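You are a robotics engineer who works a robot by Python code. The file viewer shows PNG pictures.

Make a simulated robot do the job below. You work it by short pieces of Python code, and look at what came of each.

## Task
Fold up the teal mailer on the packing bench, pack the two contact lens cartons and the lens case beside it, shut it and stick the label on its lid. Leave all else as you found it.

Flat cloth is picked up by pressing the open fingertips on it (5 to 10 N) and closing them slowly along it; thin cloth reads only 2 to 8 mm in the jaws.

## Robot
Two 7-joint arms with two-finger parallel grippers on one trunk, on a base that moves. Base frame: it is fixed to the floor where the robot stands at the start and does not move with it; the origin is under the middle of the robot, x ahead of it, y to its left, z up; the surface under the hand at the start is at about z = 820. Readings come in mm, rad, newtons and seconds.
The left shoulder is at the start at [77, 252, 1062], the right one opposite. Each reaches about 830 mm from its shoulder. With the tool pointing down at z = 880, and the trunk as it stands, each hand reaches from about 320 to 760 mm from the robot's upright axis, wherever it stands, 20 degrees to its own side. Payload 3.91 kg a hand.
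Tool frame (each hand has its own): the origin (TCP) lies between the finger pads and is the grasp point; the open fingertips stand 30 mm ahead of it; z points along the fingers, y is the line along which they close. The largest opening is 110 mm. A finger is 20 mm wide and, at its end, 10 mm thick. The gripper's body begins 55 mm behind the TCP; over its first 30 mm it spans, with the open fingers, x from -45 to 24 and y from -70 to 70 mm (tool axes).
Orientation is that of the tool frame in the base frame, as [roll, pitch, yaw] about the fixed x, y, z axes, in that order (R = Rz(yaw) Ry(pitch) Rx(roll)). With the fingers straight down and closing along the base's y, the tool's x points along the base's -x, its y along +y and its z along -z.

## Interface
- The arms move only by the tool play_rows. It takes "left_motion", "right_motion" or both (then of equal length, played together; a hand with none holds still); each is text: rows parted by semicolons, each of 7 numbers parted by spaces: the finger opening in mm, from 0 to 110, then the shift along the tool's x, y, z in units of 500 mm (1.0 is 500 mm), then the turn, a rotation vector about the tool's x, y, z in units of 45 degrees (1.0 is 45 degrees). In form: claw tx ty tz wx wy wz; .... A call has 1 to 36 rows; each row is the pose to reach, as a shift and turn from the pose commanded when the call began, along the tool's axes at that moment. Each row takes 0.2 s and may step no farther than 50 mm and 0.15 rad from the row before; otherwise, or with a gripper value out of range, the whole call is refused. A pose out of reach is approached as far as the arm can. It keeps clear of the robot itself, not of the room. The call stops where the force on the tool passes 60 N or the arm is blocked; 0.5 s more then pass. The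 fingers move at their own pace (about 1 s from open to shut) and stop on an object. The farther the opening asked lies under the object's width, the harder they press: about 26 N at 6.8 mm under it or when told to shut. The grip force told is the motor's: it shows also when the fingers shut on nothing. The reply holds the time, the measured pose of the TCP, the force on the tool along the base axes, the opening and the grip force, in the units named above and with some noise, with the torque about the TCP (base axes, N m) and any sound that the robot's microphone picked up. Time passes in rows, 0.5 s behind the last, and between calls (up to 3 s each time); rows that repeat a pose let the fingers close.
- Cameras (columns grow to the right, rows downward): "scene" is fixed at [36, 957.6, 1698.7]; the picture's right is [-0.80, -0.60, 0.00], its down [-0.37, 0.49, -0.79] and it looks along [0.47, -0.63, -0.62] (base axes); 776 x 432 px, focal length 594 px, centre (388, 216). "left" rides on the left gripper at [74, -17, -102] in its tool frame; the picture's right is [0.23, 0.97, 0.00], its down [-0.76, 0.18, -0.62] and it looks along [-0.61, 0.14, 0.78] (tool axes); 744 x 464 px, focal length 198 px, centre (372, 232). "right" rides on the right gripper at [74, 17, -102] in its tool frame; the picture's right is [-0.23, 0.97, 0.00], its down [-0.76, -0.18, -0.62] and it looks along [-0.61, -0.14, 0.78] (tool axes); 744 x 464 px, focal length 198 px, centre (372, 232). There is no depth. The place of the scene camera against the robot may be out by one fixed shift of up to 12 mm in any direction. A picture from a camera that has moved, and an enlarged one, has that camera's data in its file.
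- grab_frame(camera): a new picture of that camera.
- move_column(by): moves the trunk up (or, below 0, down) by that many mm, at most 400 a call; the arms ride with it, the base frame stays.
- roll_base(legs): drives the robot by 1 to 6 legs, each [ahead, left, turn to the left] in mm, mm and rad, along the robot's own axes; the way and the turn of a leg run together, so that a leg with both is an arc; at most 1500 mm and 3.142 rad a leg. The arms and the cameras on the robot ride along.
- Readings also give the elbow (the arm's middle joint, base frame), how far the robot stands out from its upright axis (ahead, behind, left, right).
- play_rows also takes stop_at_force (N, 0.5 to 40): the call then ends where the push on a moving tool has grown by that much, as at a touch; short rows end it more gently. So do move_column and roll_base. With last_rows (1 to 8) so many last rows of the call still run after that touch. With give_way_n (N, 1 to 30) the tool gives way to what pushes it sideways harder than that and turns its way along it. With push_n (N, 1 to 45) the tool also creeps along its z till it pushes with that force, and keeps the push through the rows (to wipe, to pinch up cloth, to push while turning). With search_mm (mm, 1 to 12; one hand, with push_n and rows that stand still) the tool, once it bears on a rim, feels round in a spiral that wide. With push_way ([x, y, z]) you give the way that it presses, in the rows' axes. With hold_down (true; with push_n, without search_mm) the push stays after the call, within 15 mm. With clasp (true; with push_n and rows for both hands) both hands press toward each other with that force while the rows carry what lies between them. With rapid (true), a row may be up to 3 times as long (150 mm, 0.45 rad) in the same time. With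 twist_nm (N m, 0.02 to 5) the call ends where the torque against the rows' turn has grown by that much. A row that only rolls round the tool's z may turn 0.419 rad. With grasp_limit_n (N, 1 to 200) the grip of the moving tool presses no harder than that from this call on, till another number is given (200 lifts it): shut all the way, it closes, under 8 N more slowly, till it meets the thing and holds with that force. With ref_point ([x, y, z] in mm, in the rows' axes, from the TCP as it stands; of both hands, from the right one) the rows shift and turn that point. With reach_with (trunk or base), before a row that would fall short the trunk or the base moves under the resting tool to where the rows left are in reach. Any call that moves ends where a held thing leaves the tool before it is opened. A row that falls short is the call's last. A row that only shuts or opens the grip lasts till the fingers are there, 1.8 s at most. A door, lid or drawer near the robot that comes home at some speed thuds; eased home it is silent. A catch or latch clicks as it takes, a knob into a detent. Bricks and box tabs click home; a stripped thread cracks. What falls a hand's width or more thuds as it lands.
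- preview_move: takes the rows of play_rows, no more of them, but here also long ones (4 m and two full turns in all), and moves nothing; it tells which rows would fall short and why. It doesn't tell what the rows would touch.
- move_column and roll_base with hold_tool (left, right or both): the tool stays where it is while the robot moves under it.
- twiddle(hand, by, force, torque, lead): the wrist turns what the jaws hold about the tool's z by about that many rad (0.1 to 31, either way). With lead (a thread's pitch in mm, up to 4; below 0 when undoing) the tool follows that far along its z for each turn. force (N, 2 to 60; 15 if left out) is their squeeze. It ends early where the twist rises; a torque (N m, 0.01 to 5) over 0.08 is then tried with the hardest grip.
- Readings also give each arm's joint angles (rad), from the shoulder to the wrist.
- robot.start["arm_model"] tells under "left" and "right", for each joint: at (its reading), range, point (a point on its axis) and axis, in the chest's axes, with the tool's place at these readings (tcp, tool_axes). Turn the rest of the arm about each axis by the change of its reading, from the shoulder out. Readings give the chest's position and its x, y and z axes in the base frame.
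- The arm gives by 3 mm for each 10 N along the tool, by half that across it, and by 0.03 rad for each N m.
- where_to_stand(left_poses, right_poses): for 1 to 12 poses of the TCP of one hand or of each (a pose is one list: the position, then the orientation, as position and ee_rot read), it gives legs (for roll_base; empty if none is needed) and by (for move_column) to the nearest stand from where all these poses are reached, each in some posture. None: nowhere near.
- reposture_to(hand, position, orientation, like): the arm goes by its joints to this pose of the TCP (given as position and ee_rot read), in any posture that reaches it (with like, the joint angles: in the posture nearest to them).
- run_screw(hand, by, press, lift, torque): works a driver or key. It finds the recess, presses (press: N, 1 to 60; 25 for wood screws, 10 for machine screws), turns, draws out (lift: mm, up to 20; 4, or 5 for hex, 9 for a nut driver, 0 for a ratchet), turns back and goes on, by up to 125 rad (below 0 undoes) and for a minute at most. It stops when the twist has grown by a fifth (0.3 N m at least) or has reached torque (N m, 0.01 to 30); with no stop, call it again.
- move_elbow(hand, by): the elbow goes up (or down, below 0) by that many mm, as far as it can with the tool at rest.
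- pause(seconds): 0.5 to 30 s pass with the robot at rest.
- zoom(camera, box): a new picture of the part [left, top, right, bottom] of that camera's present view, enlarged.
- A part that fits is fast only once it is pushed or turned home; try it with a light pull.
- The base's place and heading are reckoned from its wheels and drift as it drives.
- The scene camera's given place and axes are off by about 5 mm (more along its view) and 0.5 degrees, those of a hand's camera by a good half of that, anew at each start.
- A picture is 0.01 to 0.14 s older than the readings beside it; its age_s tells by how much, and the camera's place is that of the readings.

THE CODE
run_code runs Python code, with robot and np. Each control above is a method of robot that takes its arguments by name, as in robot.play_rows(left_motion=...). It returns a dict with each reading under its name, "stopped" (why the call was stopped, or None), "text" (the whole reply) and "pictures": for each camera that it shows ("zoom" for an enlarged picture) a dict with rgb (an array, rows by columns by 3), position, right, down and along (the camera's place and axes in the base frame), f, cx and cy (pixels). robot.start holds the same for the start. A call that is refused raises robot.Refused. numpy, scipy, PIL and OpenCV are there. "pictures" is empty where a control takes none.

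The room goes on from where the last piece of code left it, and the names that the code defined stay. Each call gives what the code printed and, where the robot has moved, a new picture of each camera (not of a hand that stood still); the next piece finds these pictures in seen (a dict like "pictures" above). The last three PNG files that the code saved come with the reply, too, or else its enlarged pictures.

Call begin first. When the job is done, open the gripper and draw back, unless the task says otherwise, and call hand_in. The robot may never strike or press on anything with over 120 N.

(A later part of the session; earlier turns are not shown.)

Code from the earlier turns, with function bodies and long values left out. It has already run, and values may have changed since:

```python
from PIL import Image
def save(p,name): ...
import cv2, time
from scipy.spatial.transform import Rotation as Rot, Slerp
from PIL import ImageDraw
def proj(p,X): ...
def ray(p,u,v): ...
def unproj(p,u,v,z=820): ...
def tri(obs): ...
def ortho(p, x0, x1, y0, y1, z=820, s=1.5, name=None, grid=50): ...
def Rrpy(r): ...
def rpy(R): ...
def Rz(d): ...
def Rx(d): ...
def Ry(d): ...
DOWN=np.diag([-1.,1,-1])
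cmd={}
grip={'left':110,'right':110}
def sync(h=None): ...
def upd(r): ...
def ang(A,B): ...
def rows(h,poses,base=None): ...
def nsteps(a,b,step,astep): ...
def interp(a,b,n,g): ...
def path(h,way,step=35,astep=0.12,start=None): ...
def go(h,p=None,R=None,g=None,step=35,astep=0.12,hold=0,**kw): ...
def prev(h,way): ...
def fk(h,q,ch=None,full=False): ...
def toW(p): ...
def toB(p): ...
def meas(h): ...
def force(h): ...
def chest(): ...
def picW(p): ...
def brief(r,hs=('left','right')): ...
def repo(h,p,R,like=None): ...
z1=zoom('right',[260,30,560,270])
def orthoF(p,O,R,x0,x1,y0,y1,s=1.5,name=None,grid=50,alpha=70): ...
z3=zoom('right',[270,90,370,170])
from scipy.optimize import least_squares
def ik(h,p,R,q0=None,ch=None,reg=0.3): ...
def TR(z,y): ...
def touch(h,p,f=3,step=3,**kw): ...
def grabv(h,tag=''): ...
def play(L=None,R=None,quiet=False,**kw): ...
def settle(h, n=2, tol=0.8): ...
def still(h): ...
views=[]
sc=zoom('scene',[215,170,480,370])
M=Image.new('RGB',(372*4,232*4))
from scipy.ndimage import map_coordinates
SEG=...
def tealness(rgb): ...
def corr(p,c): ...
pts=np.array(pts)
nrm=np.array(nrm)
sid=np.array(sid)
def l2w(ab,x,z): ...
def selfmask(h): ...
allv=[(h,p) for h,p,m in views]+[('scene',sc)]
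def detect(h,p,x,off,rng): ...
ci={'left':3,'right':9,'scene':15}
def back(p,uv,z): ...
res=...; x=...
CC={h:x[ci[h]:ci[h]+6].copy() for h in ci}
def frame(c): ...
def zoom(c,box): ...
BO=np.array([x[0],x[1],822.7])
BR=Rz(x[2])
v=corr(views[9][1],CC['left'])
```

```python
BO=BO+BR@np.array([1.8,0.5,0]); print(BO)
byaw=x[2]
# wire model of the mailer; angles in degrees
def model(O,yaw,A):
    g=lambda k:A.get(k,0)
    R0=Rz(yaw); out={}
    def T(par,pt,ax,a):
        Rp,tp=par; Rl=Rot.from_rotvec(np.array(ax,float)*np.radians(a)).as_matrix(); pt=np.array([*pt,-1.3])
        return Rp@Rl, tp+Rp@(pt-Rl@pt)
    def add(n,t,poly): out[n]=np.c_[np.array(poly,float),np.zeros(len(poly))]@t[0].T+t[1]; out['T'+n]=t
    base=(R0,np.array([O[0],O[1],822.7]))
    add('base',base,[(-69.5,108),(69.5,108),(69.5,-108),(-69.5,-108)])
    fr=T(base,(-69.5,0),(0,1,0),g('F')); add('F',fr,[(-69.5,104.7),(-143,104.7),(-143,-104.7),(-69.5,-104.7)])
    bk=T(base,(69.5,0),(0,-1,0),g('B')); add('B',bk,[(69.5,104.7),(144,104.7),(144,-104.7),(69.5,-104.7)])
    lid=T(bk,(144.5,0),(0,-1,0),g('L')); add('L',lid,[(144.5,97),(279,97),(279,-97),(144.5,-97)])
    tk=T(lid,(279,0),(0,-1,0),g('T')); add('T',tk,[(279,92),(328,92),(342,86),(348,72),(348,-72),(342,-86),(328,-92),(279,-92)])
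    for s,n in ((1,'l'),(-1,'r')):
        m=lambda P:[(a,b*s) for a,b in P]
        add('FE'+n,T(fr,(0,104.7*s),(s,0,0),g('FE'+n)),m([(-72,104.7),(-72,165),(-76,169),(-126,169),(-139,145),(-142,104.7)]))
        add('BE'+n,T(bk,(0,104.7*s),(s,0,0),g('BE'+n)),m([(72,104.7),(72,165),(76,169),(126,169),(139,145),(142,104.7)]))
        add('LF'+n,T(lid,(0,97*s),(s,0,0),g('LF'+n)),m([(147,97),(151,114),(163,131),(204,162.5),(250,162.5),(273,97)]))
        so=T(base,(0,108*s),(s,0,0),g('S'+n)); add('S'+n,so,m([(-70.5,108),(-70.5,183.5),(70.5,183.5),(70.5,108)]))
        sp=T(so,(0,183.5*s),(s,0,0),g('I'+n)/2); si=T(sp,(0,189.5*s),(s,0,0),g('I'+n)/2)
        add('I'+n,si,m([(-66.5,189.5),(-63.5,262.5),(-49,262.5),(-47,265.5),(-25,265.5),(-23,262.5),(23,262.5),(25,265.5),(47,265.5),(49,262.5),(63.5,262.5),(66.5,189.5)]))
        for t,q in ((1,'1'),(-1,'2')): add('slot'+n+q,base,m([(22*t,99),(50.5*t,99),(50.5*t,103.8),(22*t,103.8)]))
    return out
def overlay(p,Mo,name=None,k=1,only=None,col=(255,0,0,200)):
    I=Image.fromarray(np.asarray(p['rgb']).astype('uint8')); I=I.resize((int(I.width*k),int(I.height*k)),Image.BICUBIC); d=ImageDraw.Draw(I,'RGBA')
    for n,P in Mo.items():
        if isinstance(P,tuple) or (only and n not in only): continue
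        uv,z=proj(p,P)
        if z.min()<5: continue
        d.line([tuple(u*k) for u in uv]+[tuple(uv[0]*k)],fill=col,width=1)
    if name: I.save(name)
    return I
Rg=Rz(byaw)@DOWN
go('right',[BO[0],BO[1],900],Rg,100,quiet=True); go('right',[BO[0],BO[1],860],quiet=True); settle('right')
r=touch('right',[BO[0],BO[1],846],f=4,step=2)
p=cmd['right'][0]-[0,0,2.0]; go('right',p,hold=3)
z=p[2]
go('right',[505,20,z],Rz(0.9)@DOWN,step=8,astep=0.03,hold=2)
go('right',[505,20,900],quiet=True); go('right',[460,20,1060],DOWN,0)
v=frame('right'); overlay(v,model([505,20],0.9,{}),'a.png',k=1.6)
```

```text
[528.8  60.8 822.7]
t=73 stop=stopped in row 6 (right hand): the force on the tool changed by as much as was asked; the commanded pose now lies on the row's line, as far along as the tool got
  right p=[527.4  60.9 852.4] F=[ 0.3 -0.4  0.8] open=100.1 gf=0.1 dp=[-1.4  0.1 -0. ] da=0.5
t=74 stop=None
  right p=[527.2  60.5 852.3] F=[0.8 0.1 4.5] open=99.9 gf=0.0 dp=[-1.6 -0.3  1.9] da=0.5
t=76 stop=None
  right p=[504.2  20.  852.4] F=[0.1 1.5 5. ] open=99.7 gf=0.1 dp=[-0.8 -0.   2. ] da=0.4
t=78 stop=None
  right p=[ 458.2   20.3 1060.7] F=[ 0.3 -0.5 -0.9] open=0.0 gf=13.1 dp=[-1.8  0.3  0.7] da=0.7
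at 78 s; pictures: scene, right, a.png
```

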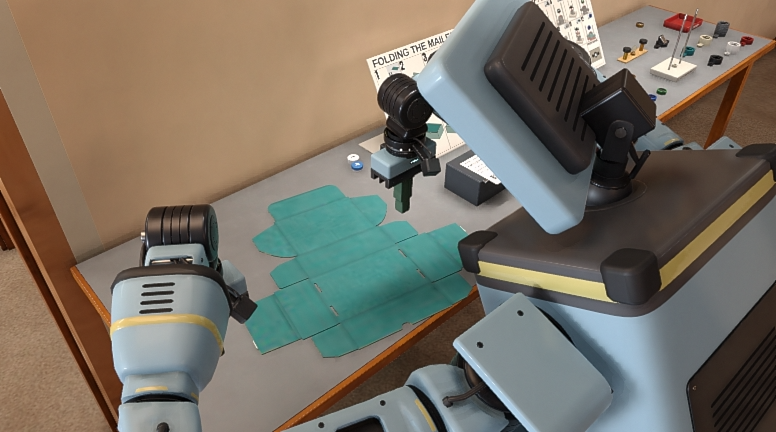

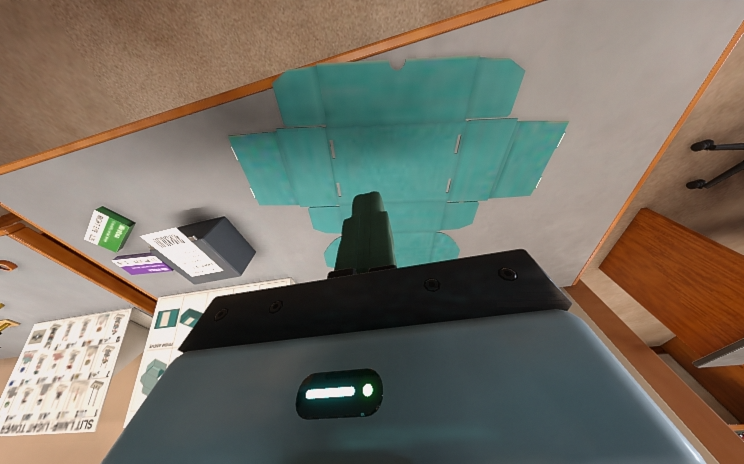

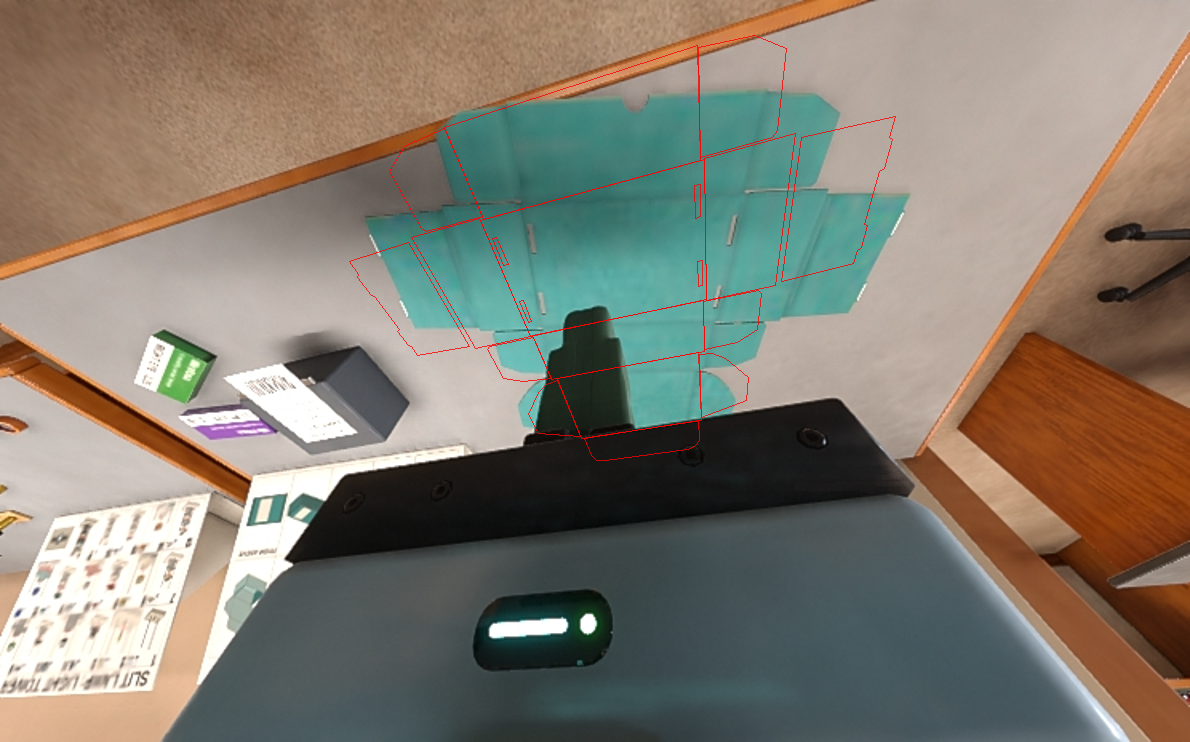

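```python
OFF=x[21:].copy(); 
def fitflat(vs,x0,segs=None,rngs=(25,14,8,5)):
    # x0: centre and yaw
    d0=np.array([1.8,0.5]); xx=np.array(x0,float); xx[:2]-=Rz(xx[2])[:2,:2]@d0
    for rng in rngs:
        D=[detect(h,p,xx,OFF,rng) for h,p in vs]
        def res(xx):
            o=[]
            for (h,p),d in zip(vs,D):
                if len(d)==0: continue
                if segs is not None: d=d[np.isin(sid[d[:,0].astype(int)],segs)]
                k=d[:,0].astype(int); X=back(p,d[:,1:],822.7)
                ab=((X-[xx[0],xx[1],0])@Rz(xx[2]))[:,:2]
                o.append(((ab-pts[k])*nrm[k]).sum(1)-OFF[sid[k]])
            return np.concatenate(o)
        s=least_squares(res,xx,loss='soft_l1'); xx=s.x
    xx[:2]+=Rz(xx[2])[:2,:2]@d0
    print('pose',xx,'n',len(s.fun),'rms %.2f'%np.sqrt(np.mean(s.fun**2)))
    return xx
sc=zoom('scene',[215,170,480,370])
BP=fitflat([('right',v)],[520,45,-11]); BP2=fitflat([('scene',sc)],BP)
overlay(v,model(BP,BP[2],{}),'a.png',k=1.6)
```

```text
pose [519.6  48.3 -10.2] n 115 rms 0.41
pose [519.5  47.6 -10.4] n 170 rms 0.54
at 78 s; pictures: a.png
```

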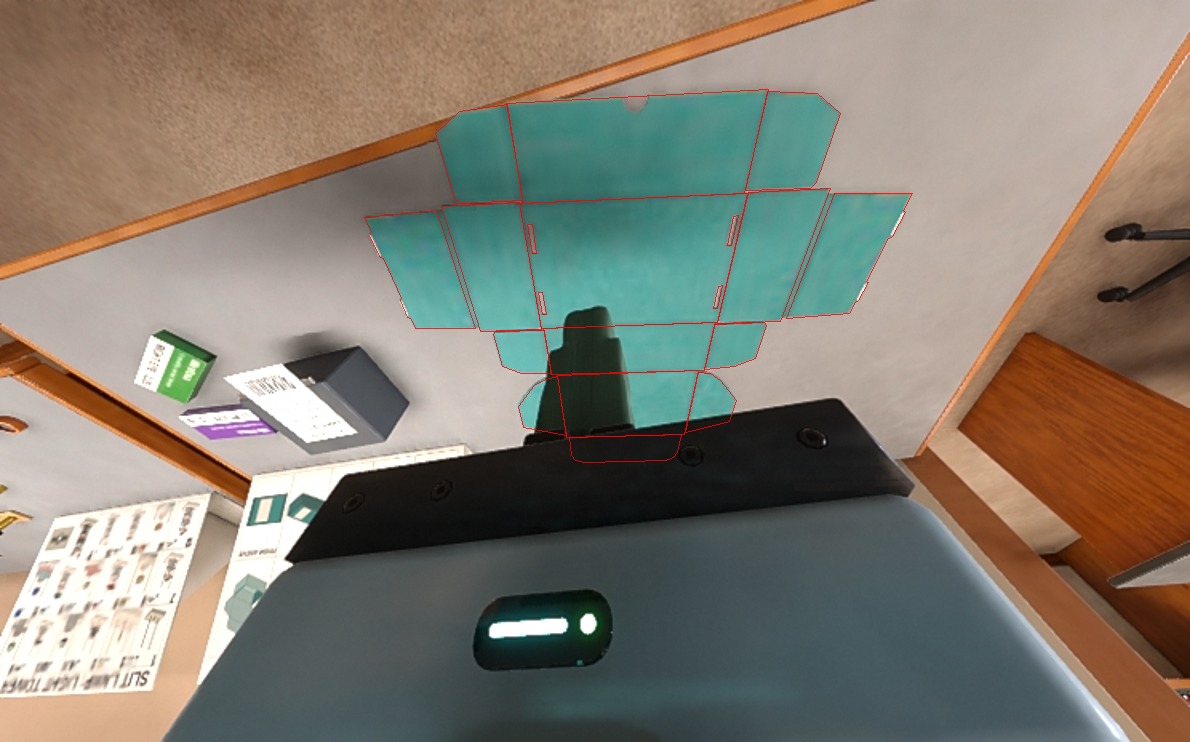

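```python
def L2W(a,b,z): return np.array([BP[0],BP[1],0])+Rz(BP[2])@np.array([a,b,z],float)
def W2L(p): return Rz(-BP[2])@(np.asarray(p,float)-[BP[0],BP[1],0])
def LR(R): return Rz(BP[2])@R
def tcp(pt,R,off): return np.asarray(pt,float)-R@np.asarray(off,float)
RR=LR(Rz(90)@DOWN); 
go('right',L2W(25,-70,900),RR,60,quiet=True); go('right',L2W(25,-70,857),quiet=True); settle('right')
go('right',L2W(25,-70,846.5),step=3,hold=2)
RL=LR(Ry(-2.5)@Rz(-90)@DOWN); PADL=[0,-55,30]
print(RL)
go('left',tcp(L2W(-150,70,900),RL,PADL),RL,110,quiet=True)
go('left',tcp(L2W(-150,70,826),RL,PADL),quiet=True); settle('left')
touch('left',tcp(L2W(-150,70,816),RL,PADL),f=3,step=1.5)
p,R=meas('left'); print(W2L(p+R@PADL))
```

```text
t=84 stop=None
  right p=[530.2 -24.4 852.6] F=[-1.3 -2.7 14.9] open=60.3 gf=0.3 dp=[-1.5  0.6  6.1] da=0.1
[[ 0.2  1.   0. ]
 [ 1.  -0.2 -0. ]
 [-0.   0.  -1. ]]
t=92 stop=stopped in row 6 (left hand): the force on the tool changed by as much as was asked; the commanded pose now lies on the row's line, as far along as the tool got
  left p=[437.9 134.8 853.2] F=[-0.   0.2  0.4] open=109.5 gf=0.2 dp=[ 0.7  0.5 -0. ] da=0.4
[-149.3   70.7  820.6]
at 92 s; pictures: scene, right, left
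```

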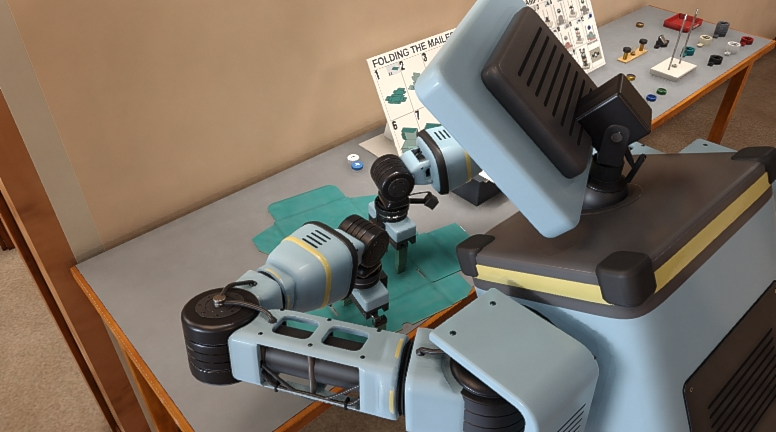

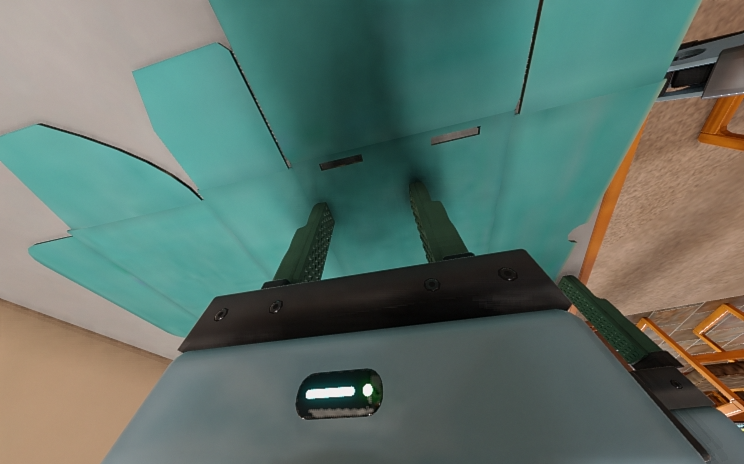

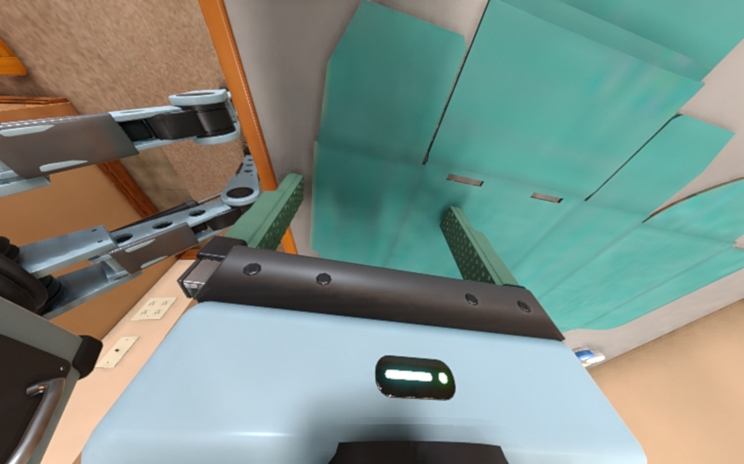

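```python
def tipL(h,off):
    p,R=meas(h); return W2L(p+R@np.asarray(off,float))
r=touch('left',tcp(L2W(-138,70,820.3),RL,PADL),f=4,step=1.5); print(tipL('left',PADL))
p0=cmd['left'][0].copy()
P=[(p0+Rz(BP[2])@np.array([73.5*(1-np.cos(t)),0,73.5*np.sin(t)]),RL,110) for t in np.radians(np.r_[0,0,0,0,0,np.linspace(1,20,16)])]
r=play(L=P,push_n=5,push_way=[0,1,0]); print(tipL('left',PADL))
```

```text
t=95 stop=stopped in row 9 (left hand): the force on the tool changed by as much as was asked; the commanded pose now lies on the row's line, as far along as the tool got
  left p=[447.8 132.6 852.4] F=[-0.7 -0.7 -1.3] open=109.5 gf=0.1 dp=[-0.   0.3 -0.3] da=0.4
[-139.1   70.3  819.8]
t=99 stop=None
  left p=[483.2 126.2 879.4] F=[ 0.3 -0.8  0.3] open=109.5 gf=0.0 dp=[31.  -5.3  1.5] da=0.3
[-103.3   70.3  847. ]
at 99 s; pictures: scene, left
```

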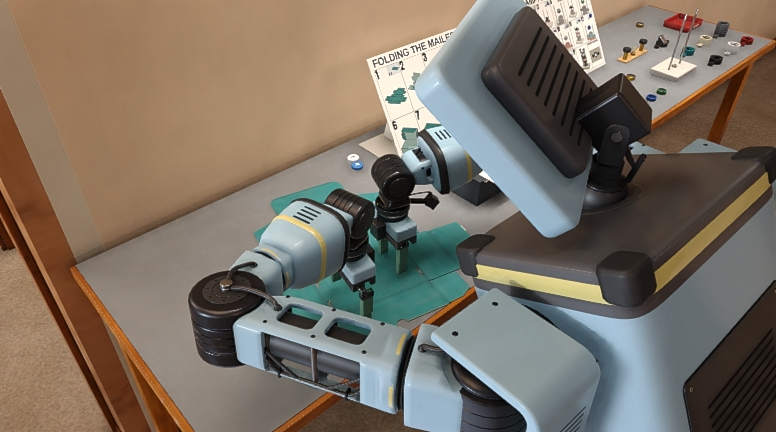

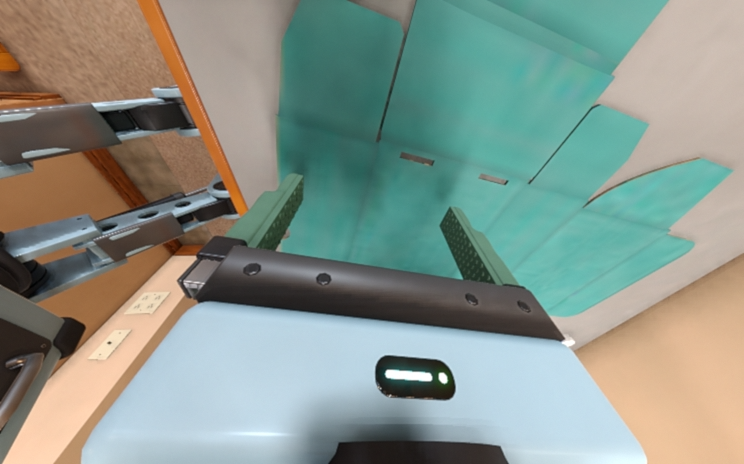

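```python
sync('left')
vl=frame('left'); vr=frame('right'); sc=zoom('scene',[215,170,480,370])
print(BP); BPn=fitflat([('scene',sc)],BP); 
overlay(vl,model(BP,BP[2],{}),'a.png',k=1.6); overlay(vr,model(BP,BP[2],{}),'b.png',k=1.6)
save(zoom('left',[230,130,350,230]),'c.png')
```

```text
[519.6  48.3 -10.2]
pose [530.4  43.9 -12.4] n 88 rms 0.38
at 99 s; pictures: a.png, b.png, c.png
```

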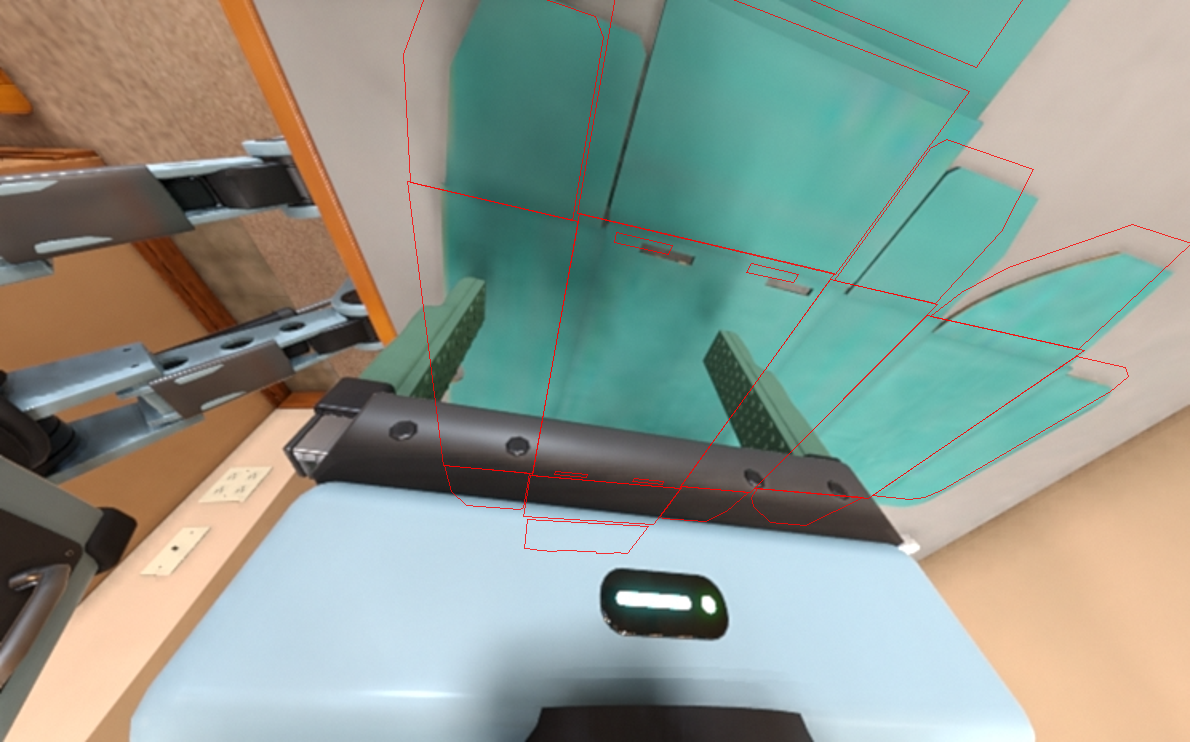

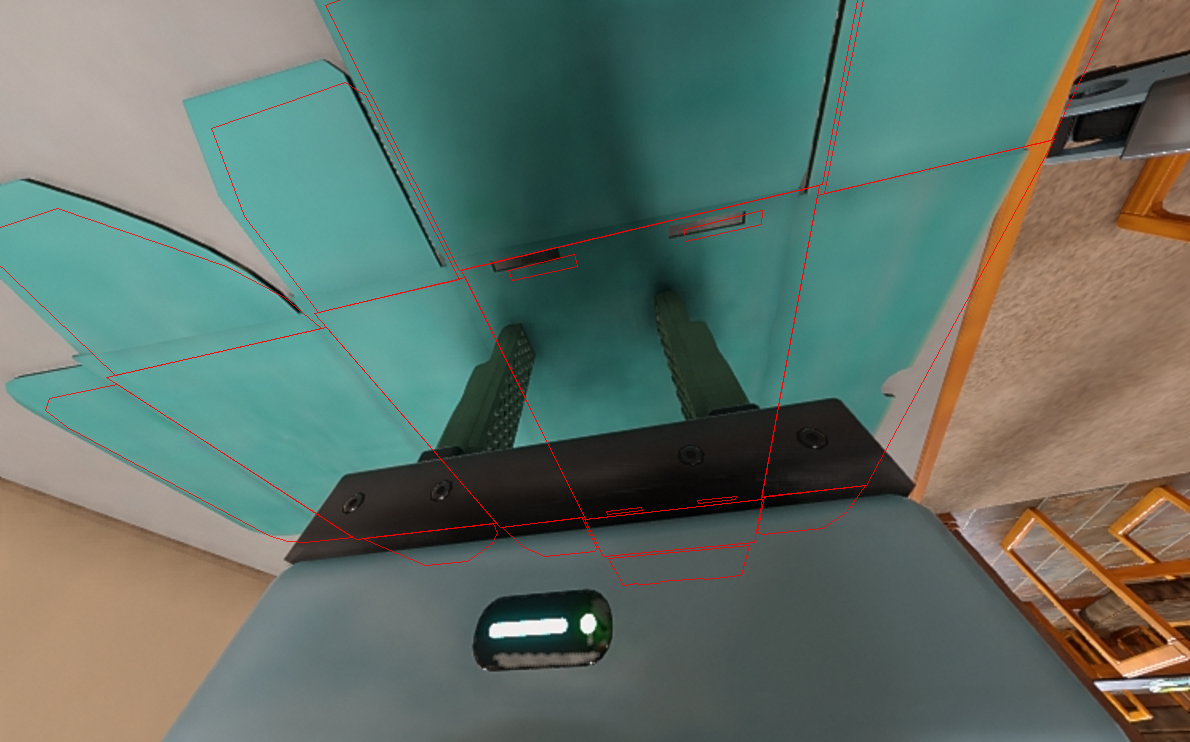

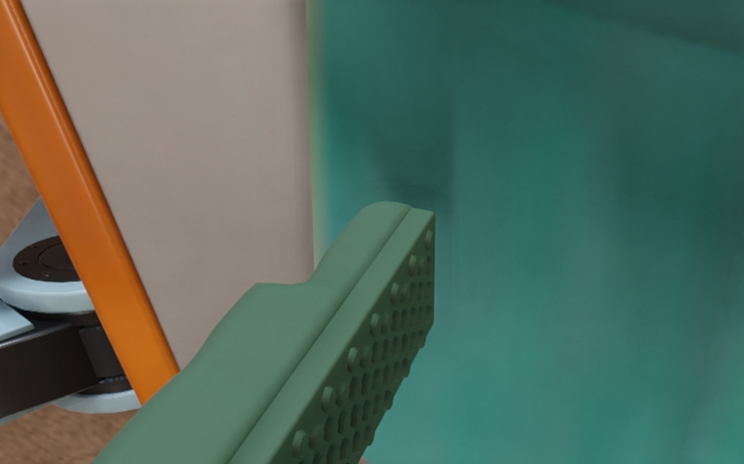

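```python
BP=BPn
play(L=path('left',[(cmd['left'][0]+[0,0,40],None,110)]),R=path('right',[(cmd['right'][0]+[0,0,50],None,60)]),quiet=True)
Rd=LR(DOWN)
play(L=path('left',[(L2W(84,218,900),LR(Rz(-45)@DOWN),0),(L2W(84,218,890),Rd,0),(L2W(84,218,858),Rd,0)]),R=path('right',[(L2W(84,-218,900),LR(Rz(45)@DOWN),0),(L2W(84,-218,890),Rd,0),(L2W(84,-218,858),Rd,0)]))
for h,b in (('left',218),('right',-218)):
    settle(h); touch(h,L2W(84,b,845),f=3,step=1.5)
B0=np.array(BP); B1=np.array([466,35,0.9]); PL=[];PR=[]
zl=cmd['left'][0][2]-1; zr=cmd['right'][0][2]-1
for t in np.r_[0,np.linspace(0,1,20)]:
    BP=B0+(B1-B0)*t; a=84 if len(PL)==0 else 75.5
    PL.append((L2W(a,218,zl),LR(DOWN),0)); PR.append((L2W(a,-218,zr),LR(DOWN),0))
play(L=PL,R=PR)
play(L=path('left',[(cmd['left'][0]+[6,0,1],),(cmd['left'][0]+[6,0,60],),([470,330,1000],)]),R=path('right',[(cmd['right'][0]+[6,0,1],),(cmd['right'][0]+[6,0,60],),([470,-100,1050],)]))
vr=frame('right'); BP=fitflat([('right',vr)],BP)
overlay(vr,model(BP,BP[2],{}),'a.png',k=1.6)
```

```text
t=104 stop=None
  left p=[656.9 239.9 858.8] F=[ 0.8 -0.1  0.1] open=0.0 gf=19.6 dp=[-2.3  1.1  0.8] da=0.3
  right p=[ 565.4 -185.6  864.5] F=[0.2 0.5 0. ] open=0.2 gf=20.4 dp=[-0.2  1.5  6.5] da=0.3
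t=107 stop=stopped in row 8 (left hand): the force on the tool changed by as much as was asked; the commanded pose now lies on the row's line, as far along as the tool got
  left p=[660.  238.5 850.6] F=[ 1.   0.2 -0.5] open=0.0 gf=19.9 dp=[ 0.7 -0.3 -0. ] da=0.4
t=111 stop=stopped in row 8 (right hand): the force on the tool changed by as much as was asked; the commanded pose now lies on the row's line, as far along as the tool got
  right p=[ 565.9 -186.   849.8] F=[-0.1  0.4 -0.2] open=0.2 gf=20.8 dp=[0.3 1.1 0. ] da=0.4
t=115 stop=None
  left p=[539.5 254.  850.8] F=[ 1.6 -0.7  2.6] open=0.0 gf=19.1 dp=[ 1.4 -0.1  1.2] da=0.6
  right p=[ 547.5 -181.6  850.7] F=[ 1.2 -1.7  4.2] open=0.2 gf=20.1 dp=[2.6 0.2 1.9] da=0.6
t=118 stop=None
  left p=[470.8 331.3 997.3] F=[ 0.9 -0.4 -1. ] open=0.0 gf=19.7 dp=[ 0.8  1.3 -2.7] da=0.5
  right p=[ 470.3 -100.1 1049.4] F=[ 0.7  0.1 -0.8] open=0.2 gf=20.1 dp=[ 0.3 -0.1 -0.6] da=0.5
pose [468.2  34.2   1.3] n 82 rms 0.39
at 118 s; pictures: scene, right, left, a.png
```

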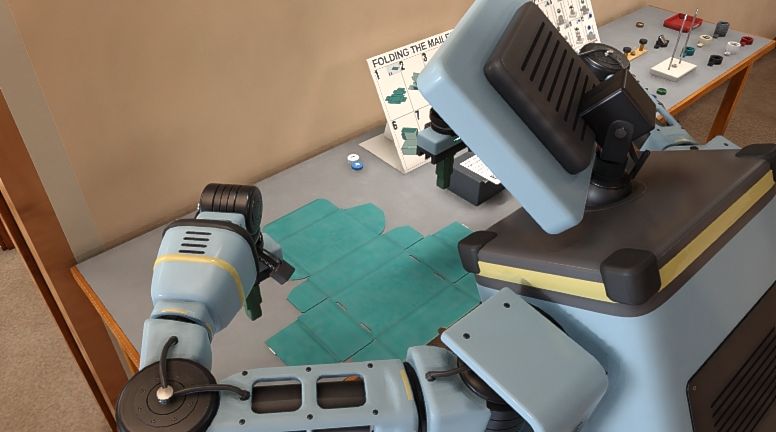

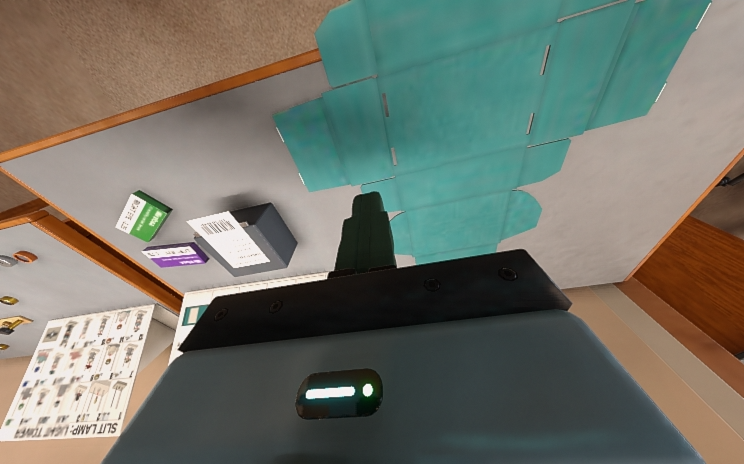

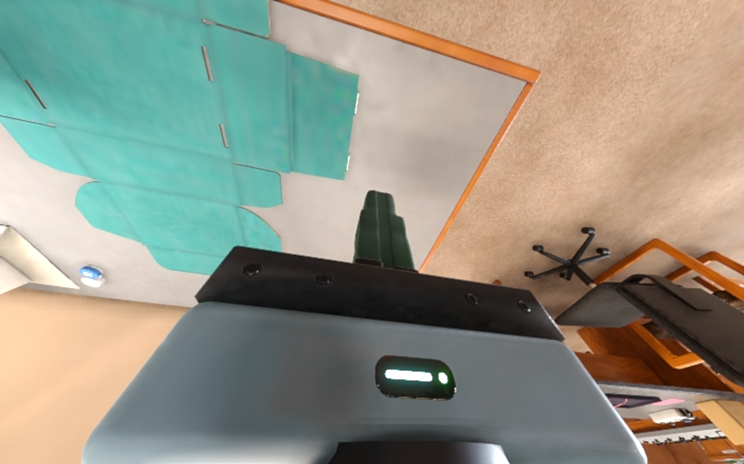

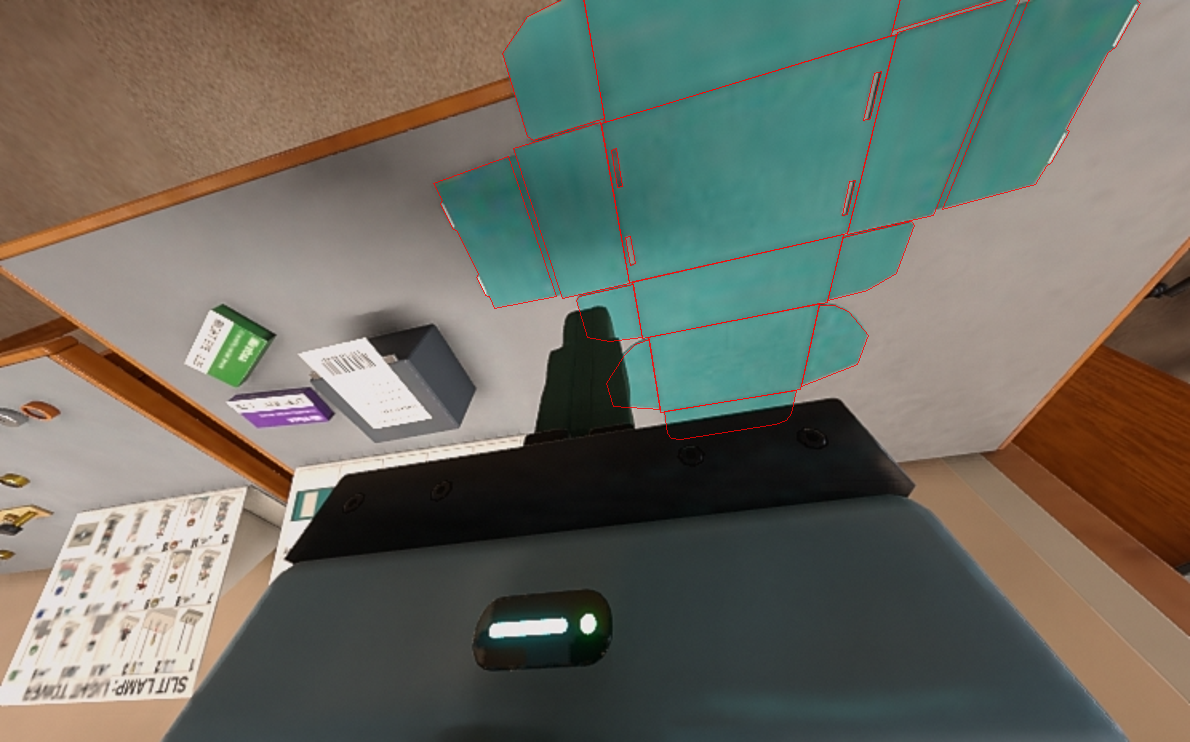

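```python
r=upd(robot.roll_base(legs=[[-120,20,0]])); sync(); brief(r); print(toW([*r['robot x, y, heading'][:2],0]),r['robot x, y, heading'][2],chest()[0])
go('right',[400,-30,1050],DOWN,quiet=True); upd(robot.pause(seconds=0.5))
vr=frame('right'); BP=fitflat([('right',vr)],BP)
RS=LR(Ry(-45)@DOWN); U=[-10,0,30]
for pt in [(-121,55,795),(-108,55,860),(-30,55,860)]:
    q,e=ik('left',tcp(L2W(*pt),RS,U),RS); print(np.round(q,2).tolist(),round(e,1))
q,e=ik('right',L2W(25,-70,850),LR(Rz(90)@DOWN)); print(np.round(q,2).tolist(),e)
prev('left',[(tcp(L2W(-190,55,900),RS,U),RS),(tcp(L2W(-160,55,795),RS,U),RS),(tcp(L2W(-121,55,795),RS,U),RS),(tcp(L2W(-108,55,860),RS,U),RS),(tcp(L2W(-30,55,860),RS,U),RS)])
orthoF(vr,[0,0,820],np.eye(3),280,620,-330,400,s=1.8,name='a.png',grid=20,alpha=40)
```

```text
t=119 stop=None
  left p=[349.5 350.7 997.6] F=[ 0.6 -0.2 -0.6] open=0.0 gf=18.9 dp=[0. 0. 0.] da=0.0
  right p=[ 349.5  -79.7 1050.7] F=[-0.   0.2 -0.5] open=0.2 gf=20.6 dp=[0. 0. 0.] da=0.0
[-120.9   20.7    0. ] -0.198 [ -76.5   22.5 1144.6]
pose [467.7  33.7   1.4] n 110 rms 0.42
[1.61, 0.42, -1.82, 2.13, 0.26, -1.66, 1.84] 0.0
[1.74, 0.43, -1.72, 2.21, 0.42, -1.71, 1.79] 0.0
[1.77, 0.44, -1.67, 1.98, 0.47, -1.51, 1.65] 0.0
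[1.93, 0.13, -1.69, 0.97, 1.56, -1.4, -0.74] 0.0018831861114760261
every row is in reach
at 121 s; pictures: scene, right, left, a.png
```

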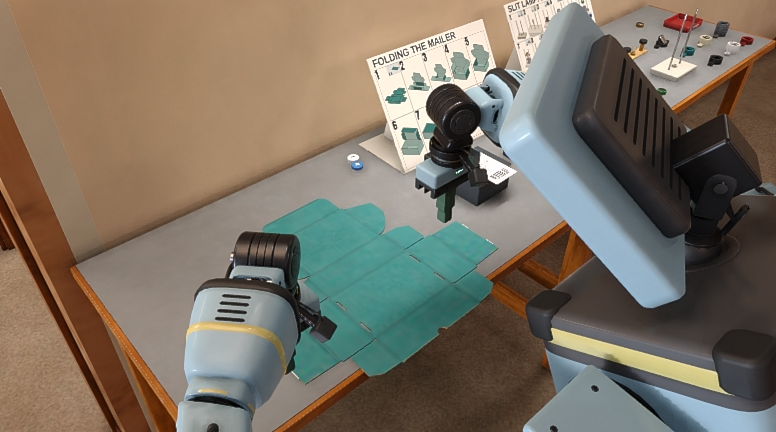

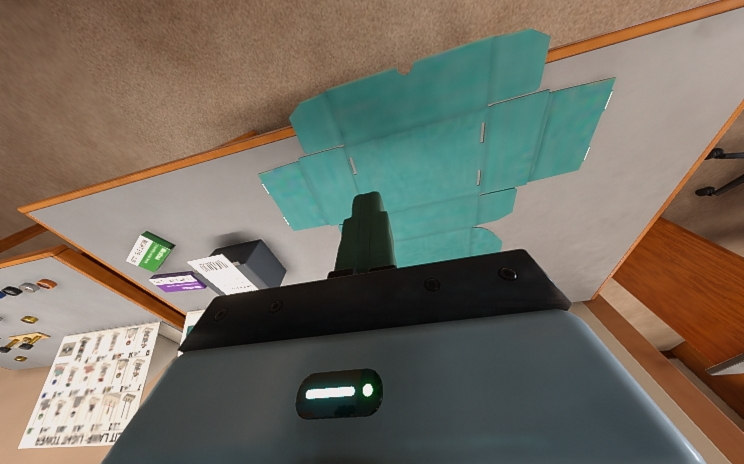

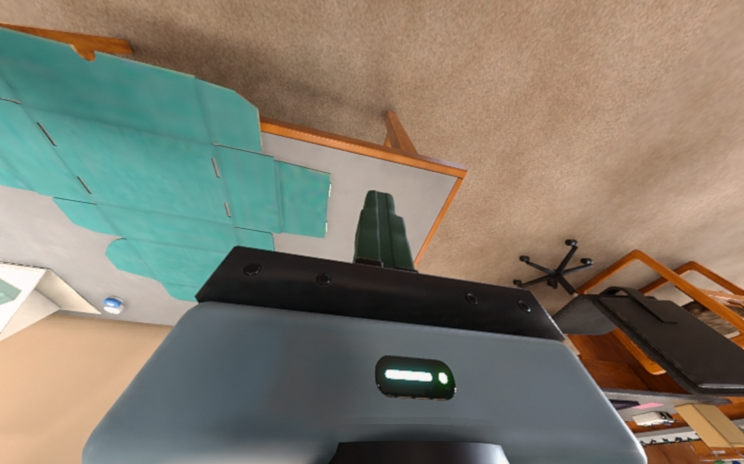

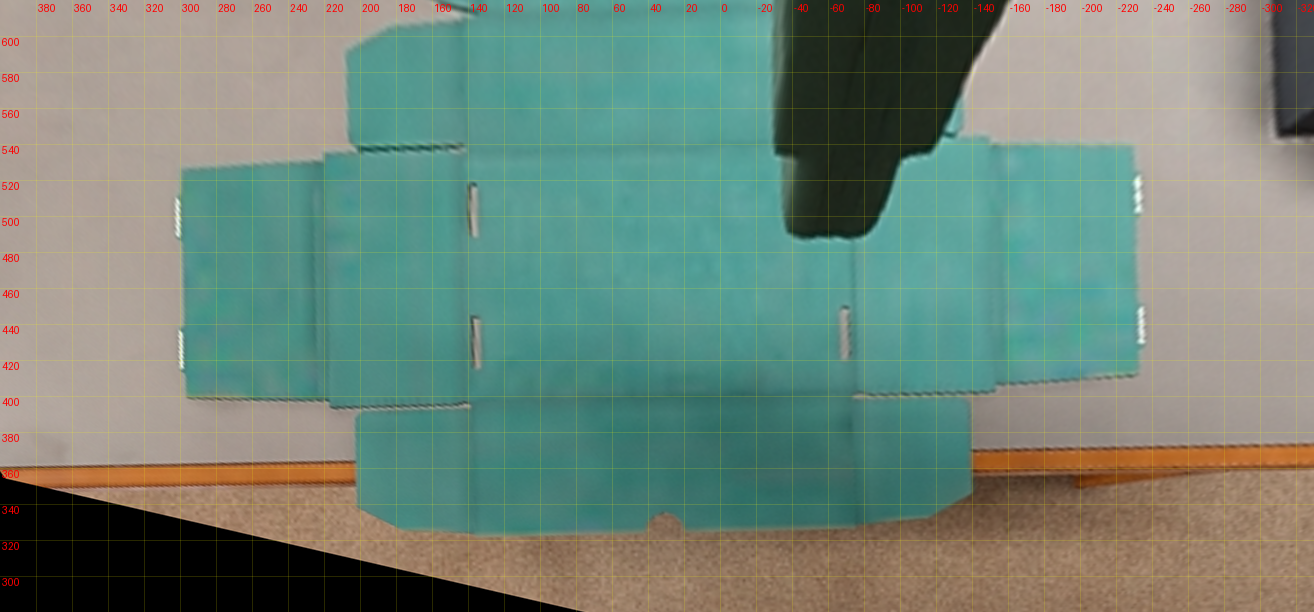

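```python
RR=LR(Rz(90)@DOWN); 
go('right',L2W(25,-70,900),RR,60,quiet=True); go('right',L2W(25,-70,857),quiet=True); settle('right')
go('right',L2W(25,-70,843.5),step=3,hold=2)
def UP(a,b,z,R=None,off=None): 
    R=RS if R is None else R; return (tcp(L2W(a,b,z),R,U if off is None else off),R)
play(L=path('left',[UP(-180,100,900),UP(-180,55,800),UP(-135,55,790)]),quiet=True); settle('left')
r=play(L=path('left',[UP(-121,55,792),UP(-121,55,839)],step=6)); 
arc=lambda th,r=55,b=55:UP(-69.5-r*np.cos(np.radians(th))-1.2*np.sin(np.radians(th)),b,821+r*np.sin(np.radians(th))-1.2*np.cos(np.radians(th)))
r=play(L=path('left',[arc(45)],step=6)); 
r=play(L=path('left',[arc(t) for t in range(50,91,5)],step=8)+[(*arc(90),0)]*5); 
overlay(frame('right'),model(BP,BP[2],{'F':90}),'a.png',k=1.6)
```

```text
t=128 stop=None
  right p=[495.1 -36.7 853.5] F=[-1.2 -2.3 18.5] open=60.5 gf=0.0 dp=[ 0.6 -1.  10. ] da=0.1
t=130 stop=None
  left p=[282.3 187.  936.1] F=[ 0.1  0.1 -0.6] open=0.0 gf=19.8 dp=[0. 0. 0.] da=0.0
  >> left hand out of reach, approached as far as the arm can: row 6 (row 6: joint 4 at its end (1 is at the shoulder); short by 4.0 mm and 0.017 rad)
t=136 stop=stopped in row 30 (left hand): the force on the tool passed its limit at 61 N (the readings are from after the stop); the commanded pose is now the measured one
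  left p=[302.5  98.1 826.3] F=[-10.6   3.8   7.4] open=1.4 gf=3.3 dp=[0. 0. 0.] da=0.0
  >> stops so far: 1, the hardest at 61 N
t=140 stop=None
  left p=[333.8  87.  869.4] F=[-0.2 -0.5 -0.2] open=0.0 gf=0.1 dp=[ 4.9  1.7 -3.8] da=0.6
  >> stops so far: 1, the hardest at 61 N
t=142 stop=None
  left p=[372.7  88.  885.6] F=[ 0.4  0.3 -0.3] open=0.0 gf=0.1 dp=[ 5.3  1.7 -4.5] da=0.7
  >> stops so far: 1, the hardest at 61 N
at 142 s; hardest force stop 61 N; pictures: scene, right, left, a.png
```

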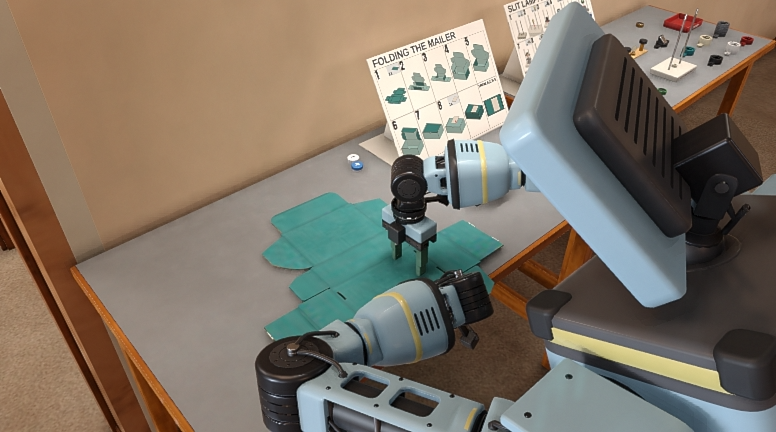

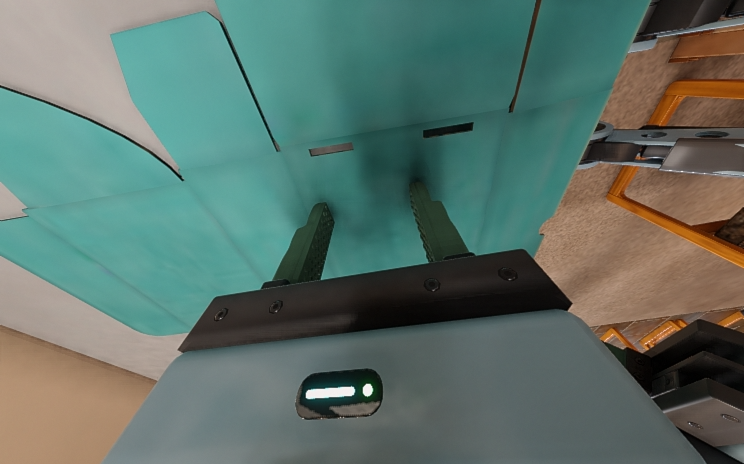

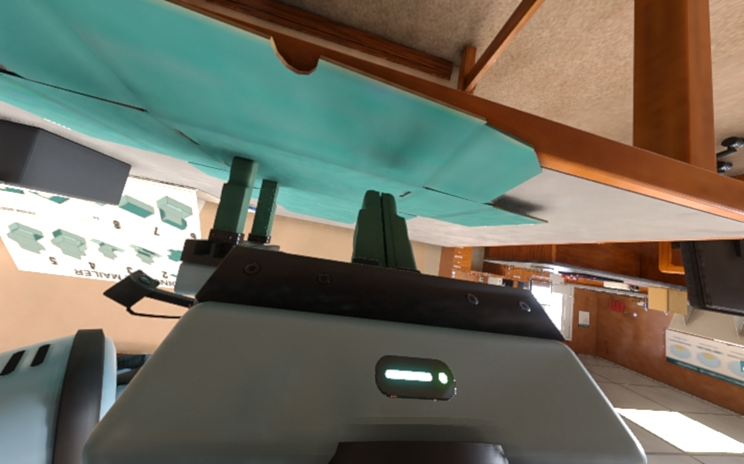

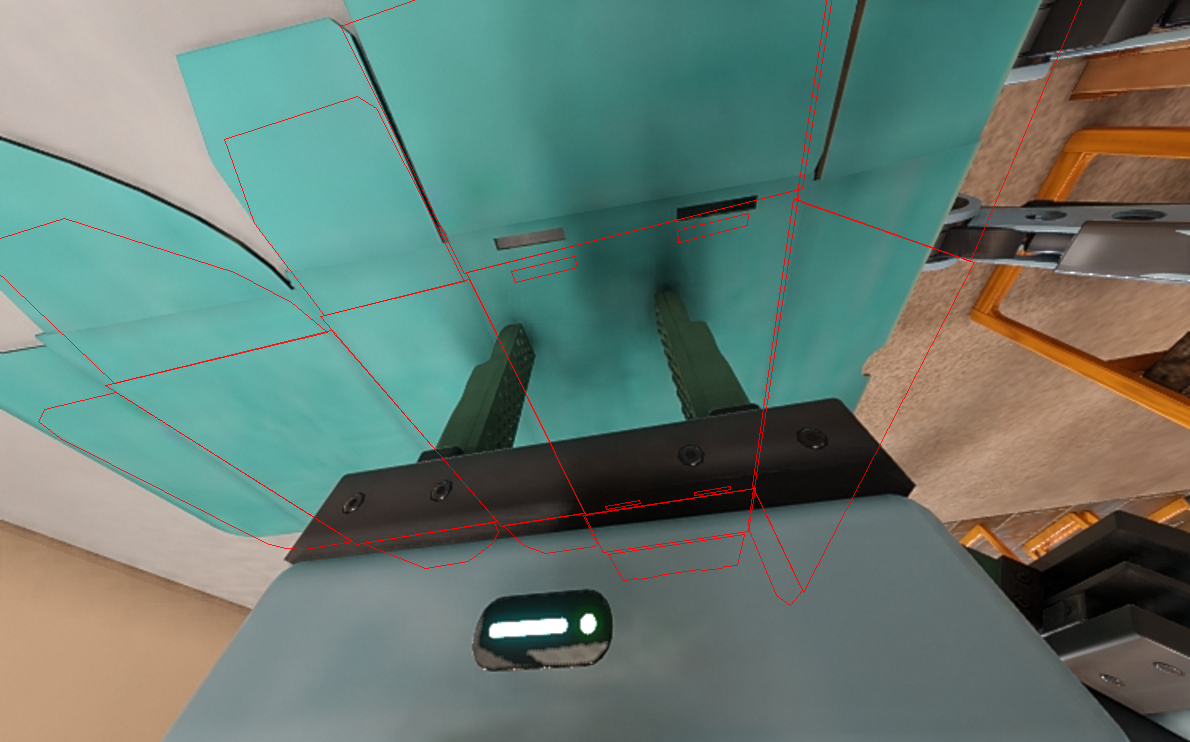

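```python
class Bad(Exception): pass
_play=play
def play(L=None,R=None,quiet=False,ok=False,**kw):
    r=_play(L=L,R=R,quiet=quiet,**kw)
    if r['bad'] and not ok:
        if not (r['stopped'] and 'as was asked' in r['stopped'] and 'out of reach' not in r['text']): raise Bad(r['stopped'] or 'short')
    return r
_brief=brief
def brief(r,hs=('left','right')):
    r=dict(r); r['text']='\n'.join(l for l in r['text'].split('\n') if not l.startswith('stops so far'))
    if r.get('stopped') and 'as was asked' in r['stopped']: r['stopped']='TOUCH '+r['stopped'][:32]
    _brief(r,hs)
sync('left')
save(frame('left'),'a.png')
go('left',cmd['left'][0]+[0,60,70])
go('right',cmd['right'][0]+[0,0,30],step=8); go('right',[420,-60,1040],DOWN,0)
upd(robot.pause(seconds=0.5))
vr=frame('right'); BPn=fitflat([('right',vr)],BP,segs=[2,3,4,5,6,7,8,9])
overlay(vr,model(BPn,BPn[2],{}),'b.png',k=1.6)
save(zoom('scene',[240,180,510,390]),'c.png')
```

```text
t=144 stop=None
  left p=[372.6 147.4 954.5] F=[ 0.2 -0.1 -0.7] open=0.0 gf=0.0 dp=[-0.2 -0.7 -1.1] da=0.1
t=145 stop=None
  right p=[496.4 -37.9 889.9] F=[-0.5 -0.3 -0.7] open=60.4 gf=0.0 dp=[ 2.  -2.3 16.4] da=2.2
t=148 stop=None
  right p=[ 427.3  -62.  1058.1] F=[-0.2 -0.1 -0.2] open=0.0 gf=20.3 dp=[ 7.3 -2.  18.1] da=2.2
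pose [471.4  19.3  -0.5] n 38 rms 0.97
at 148 s; pictures: scene, right, left, a.png, b.png, c.png
```

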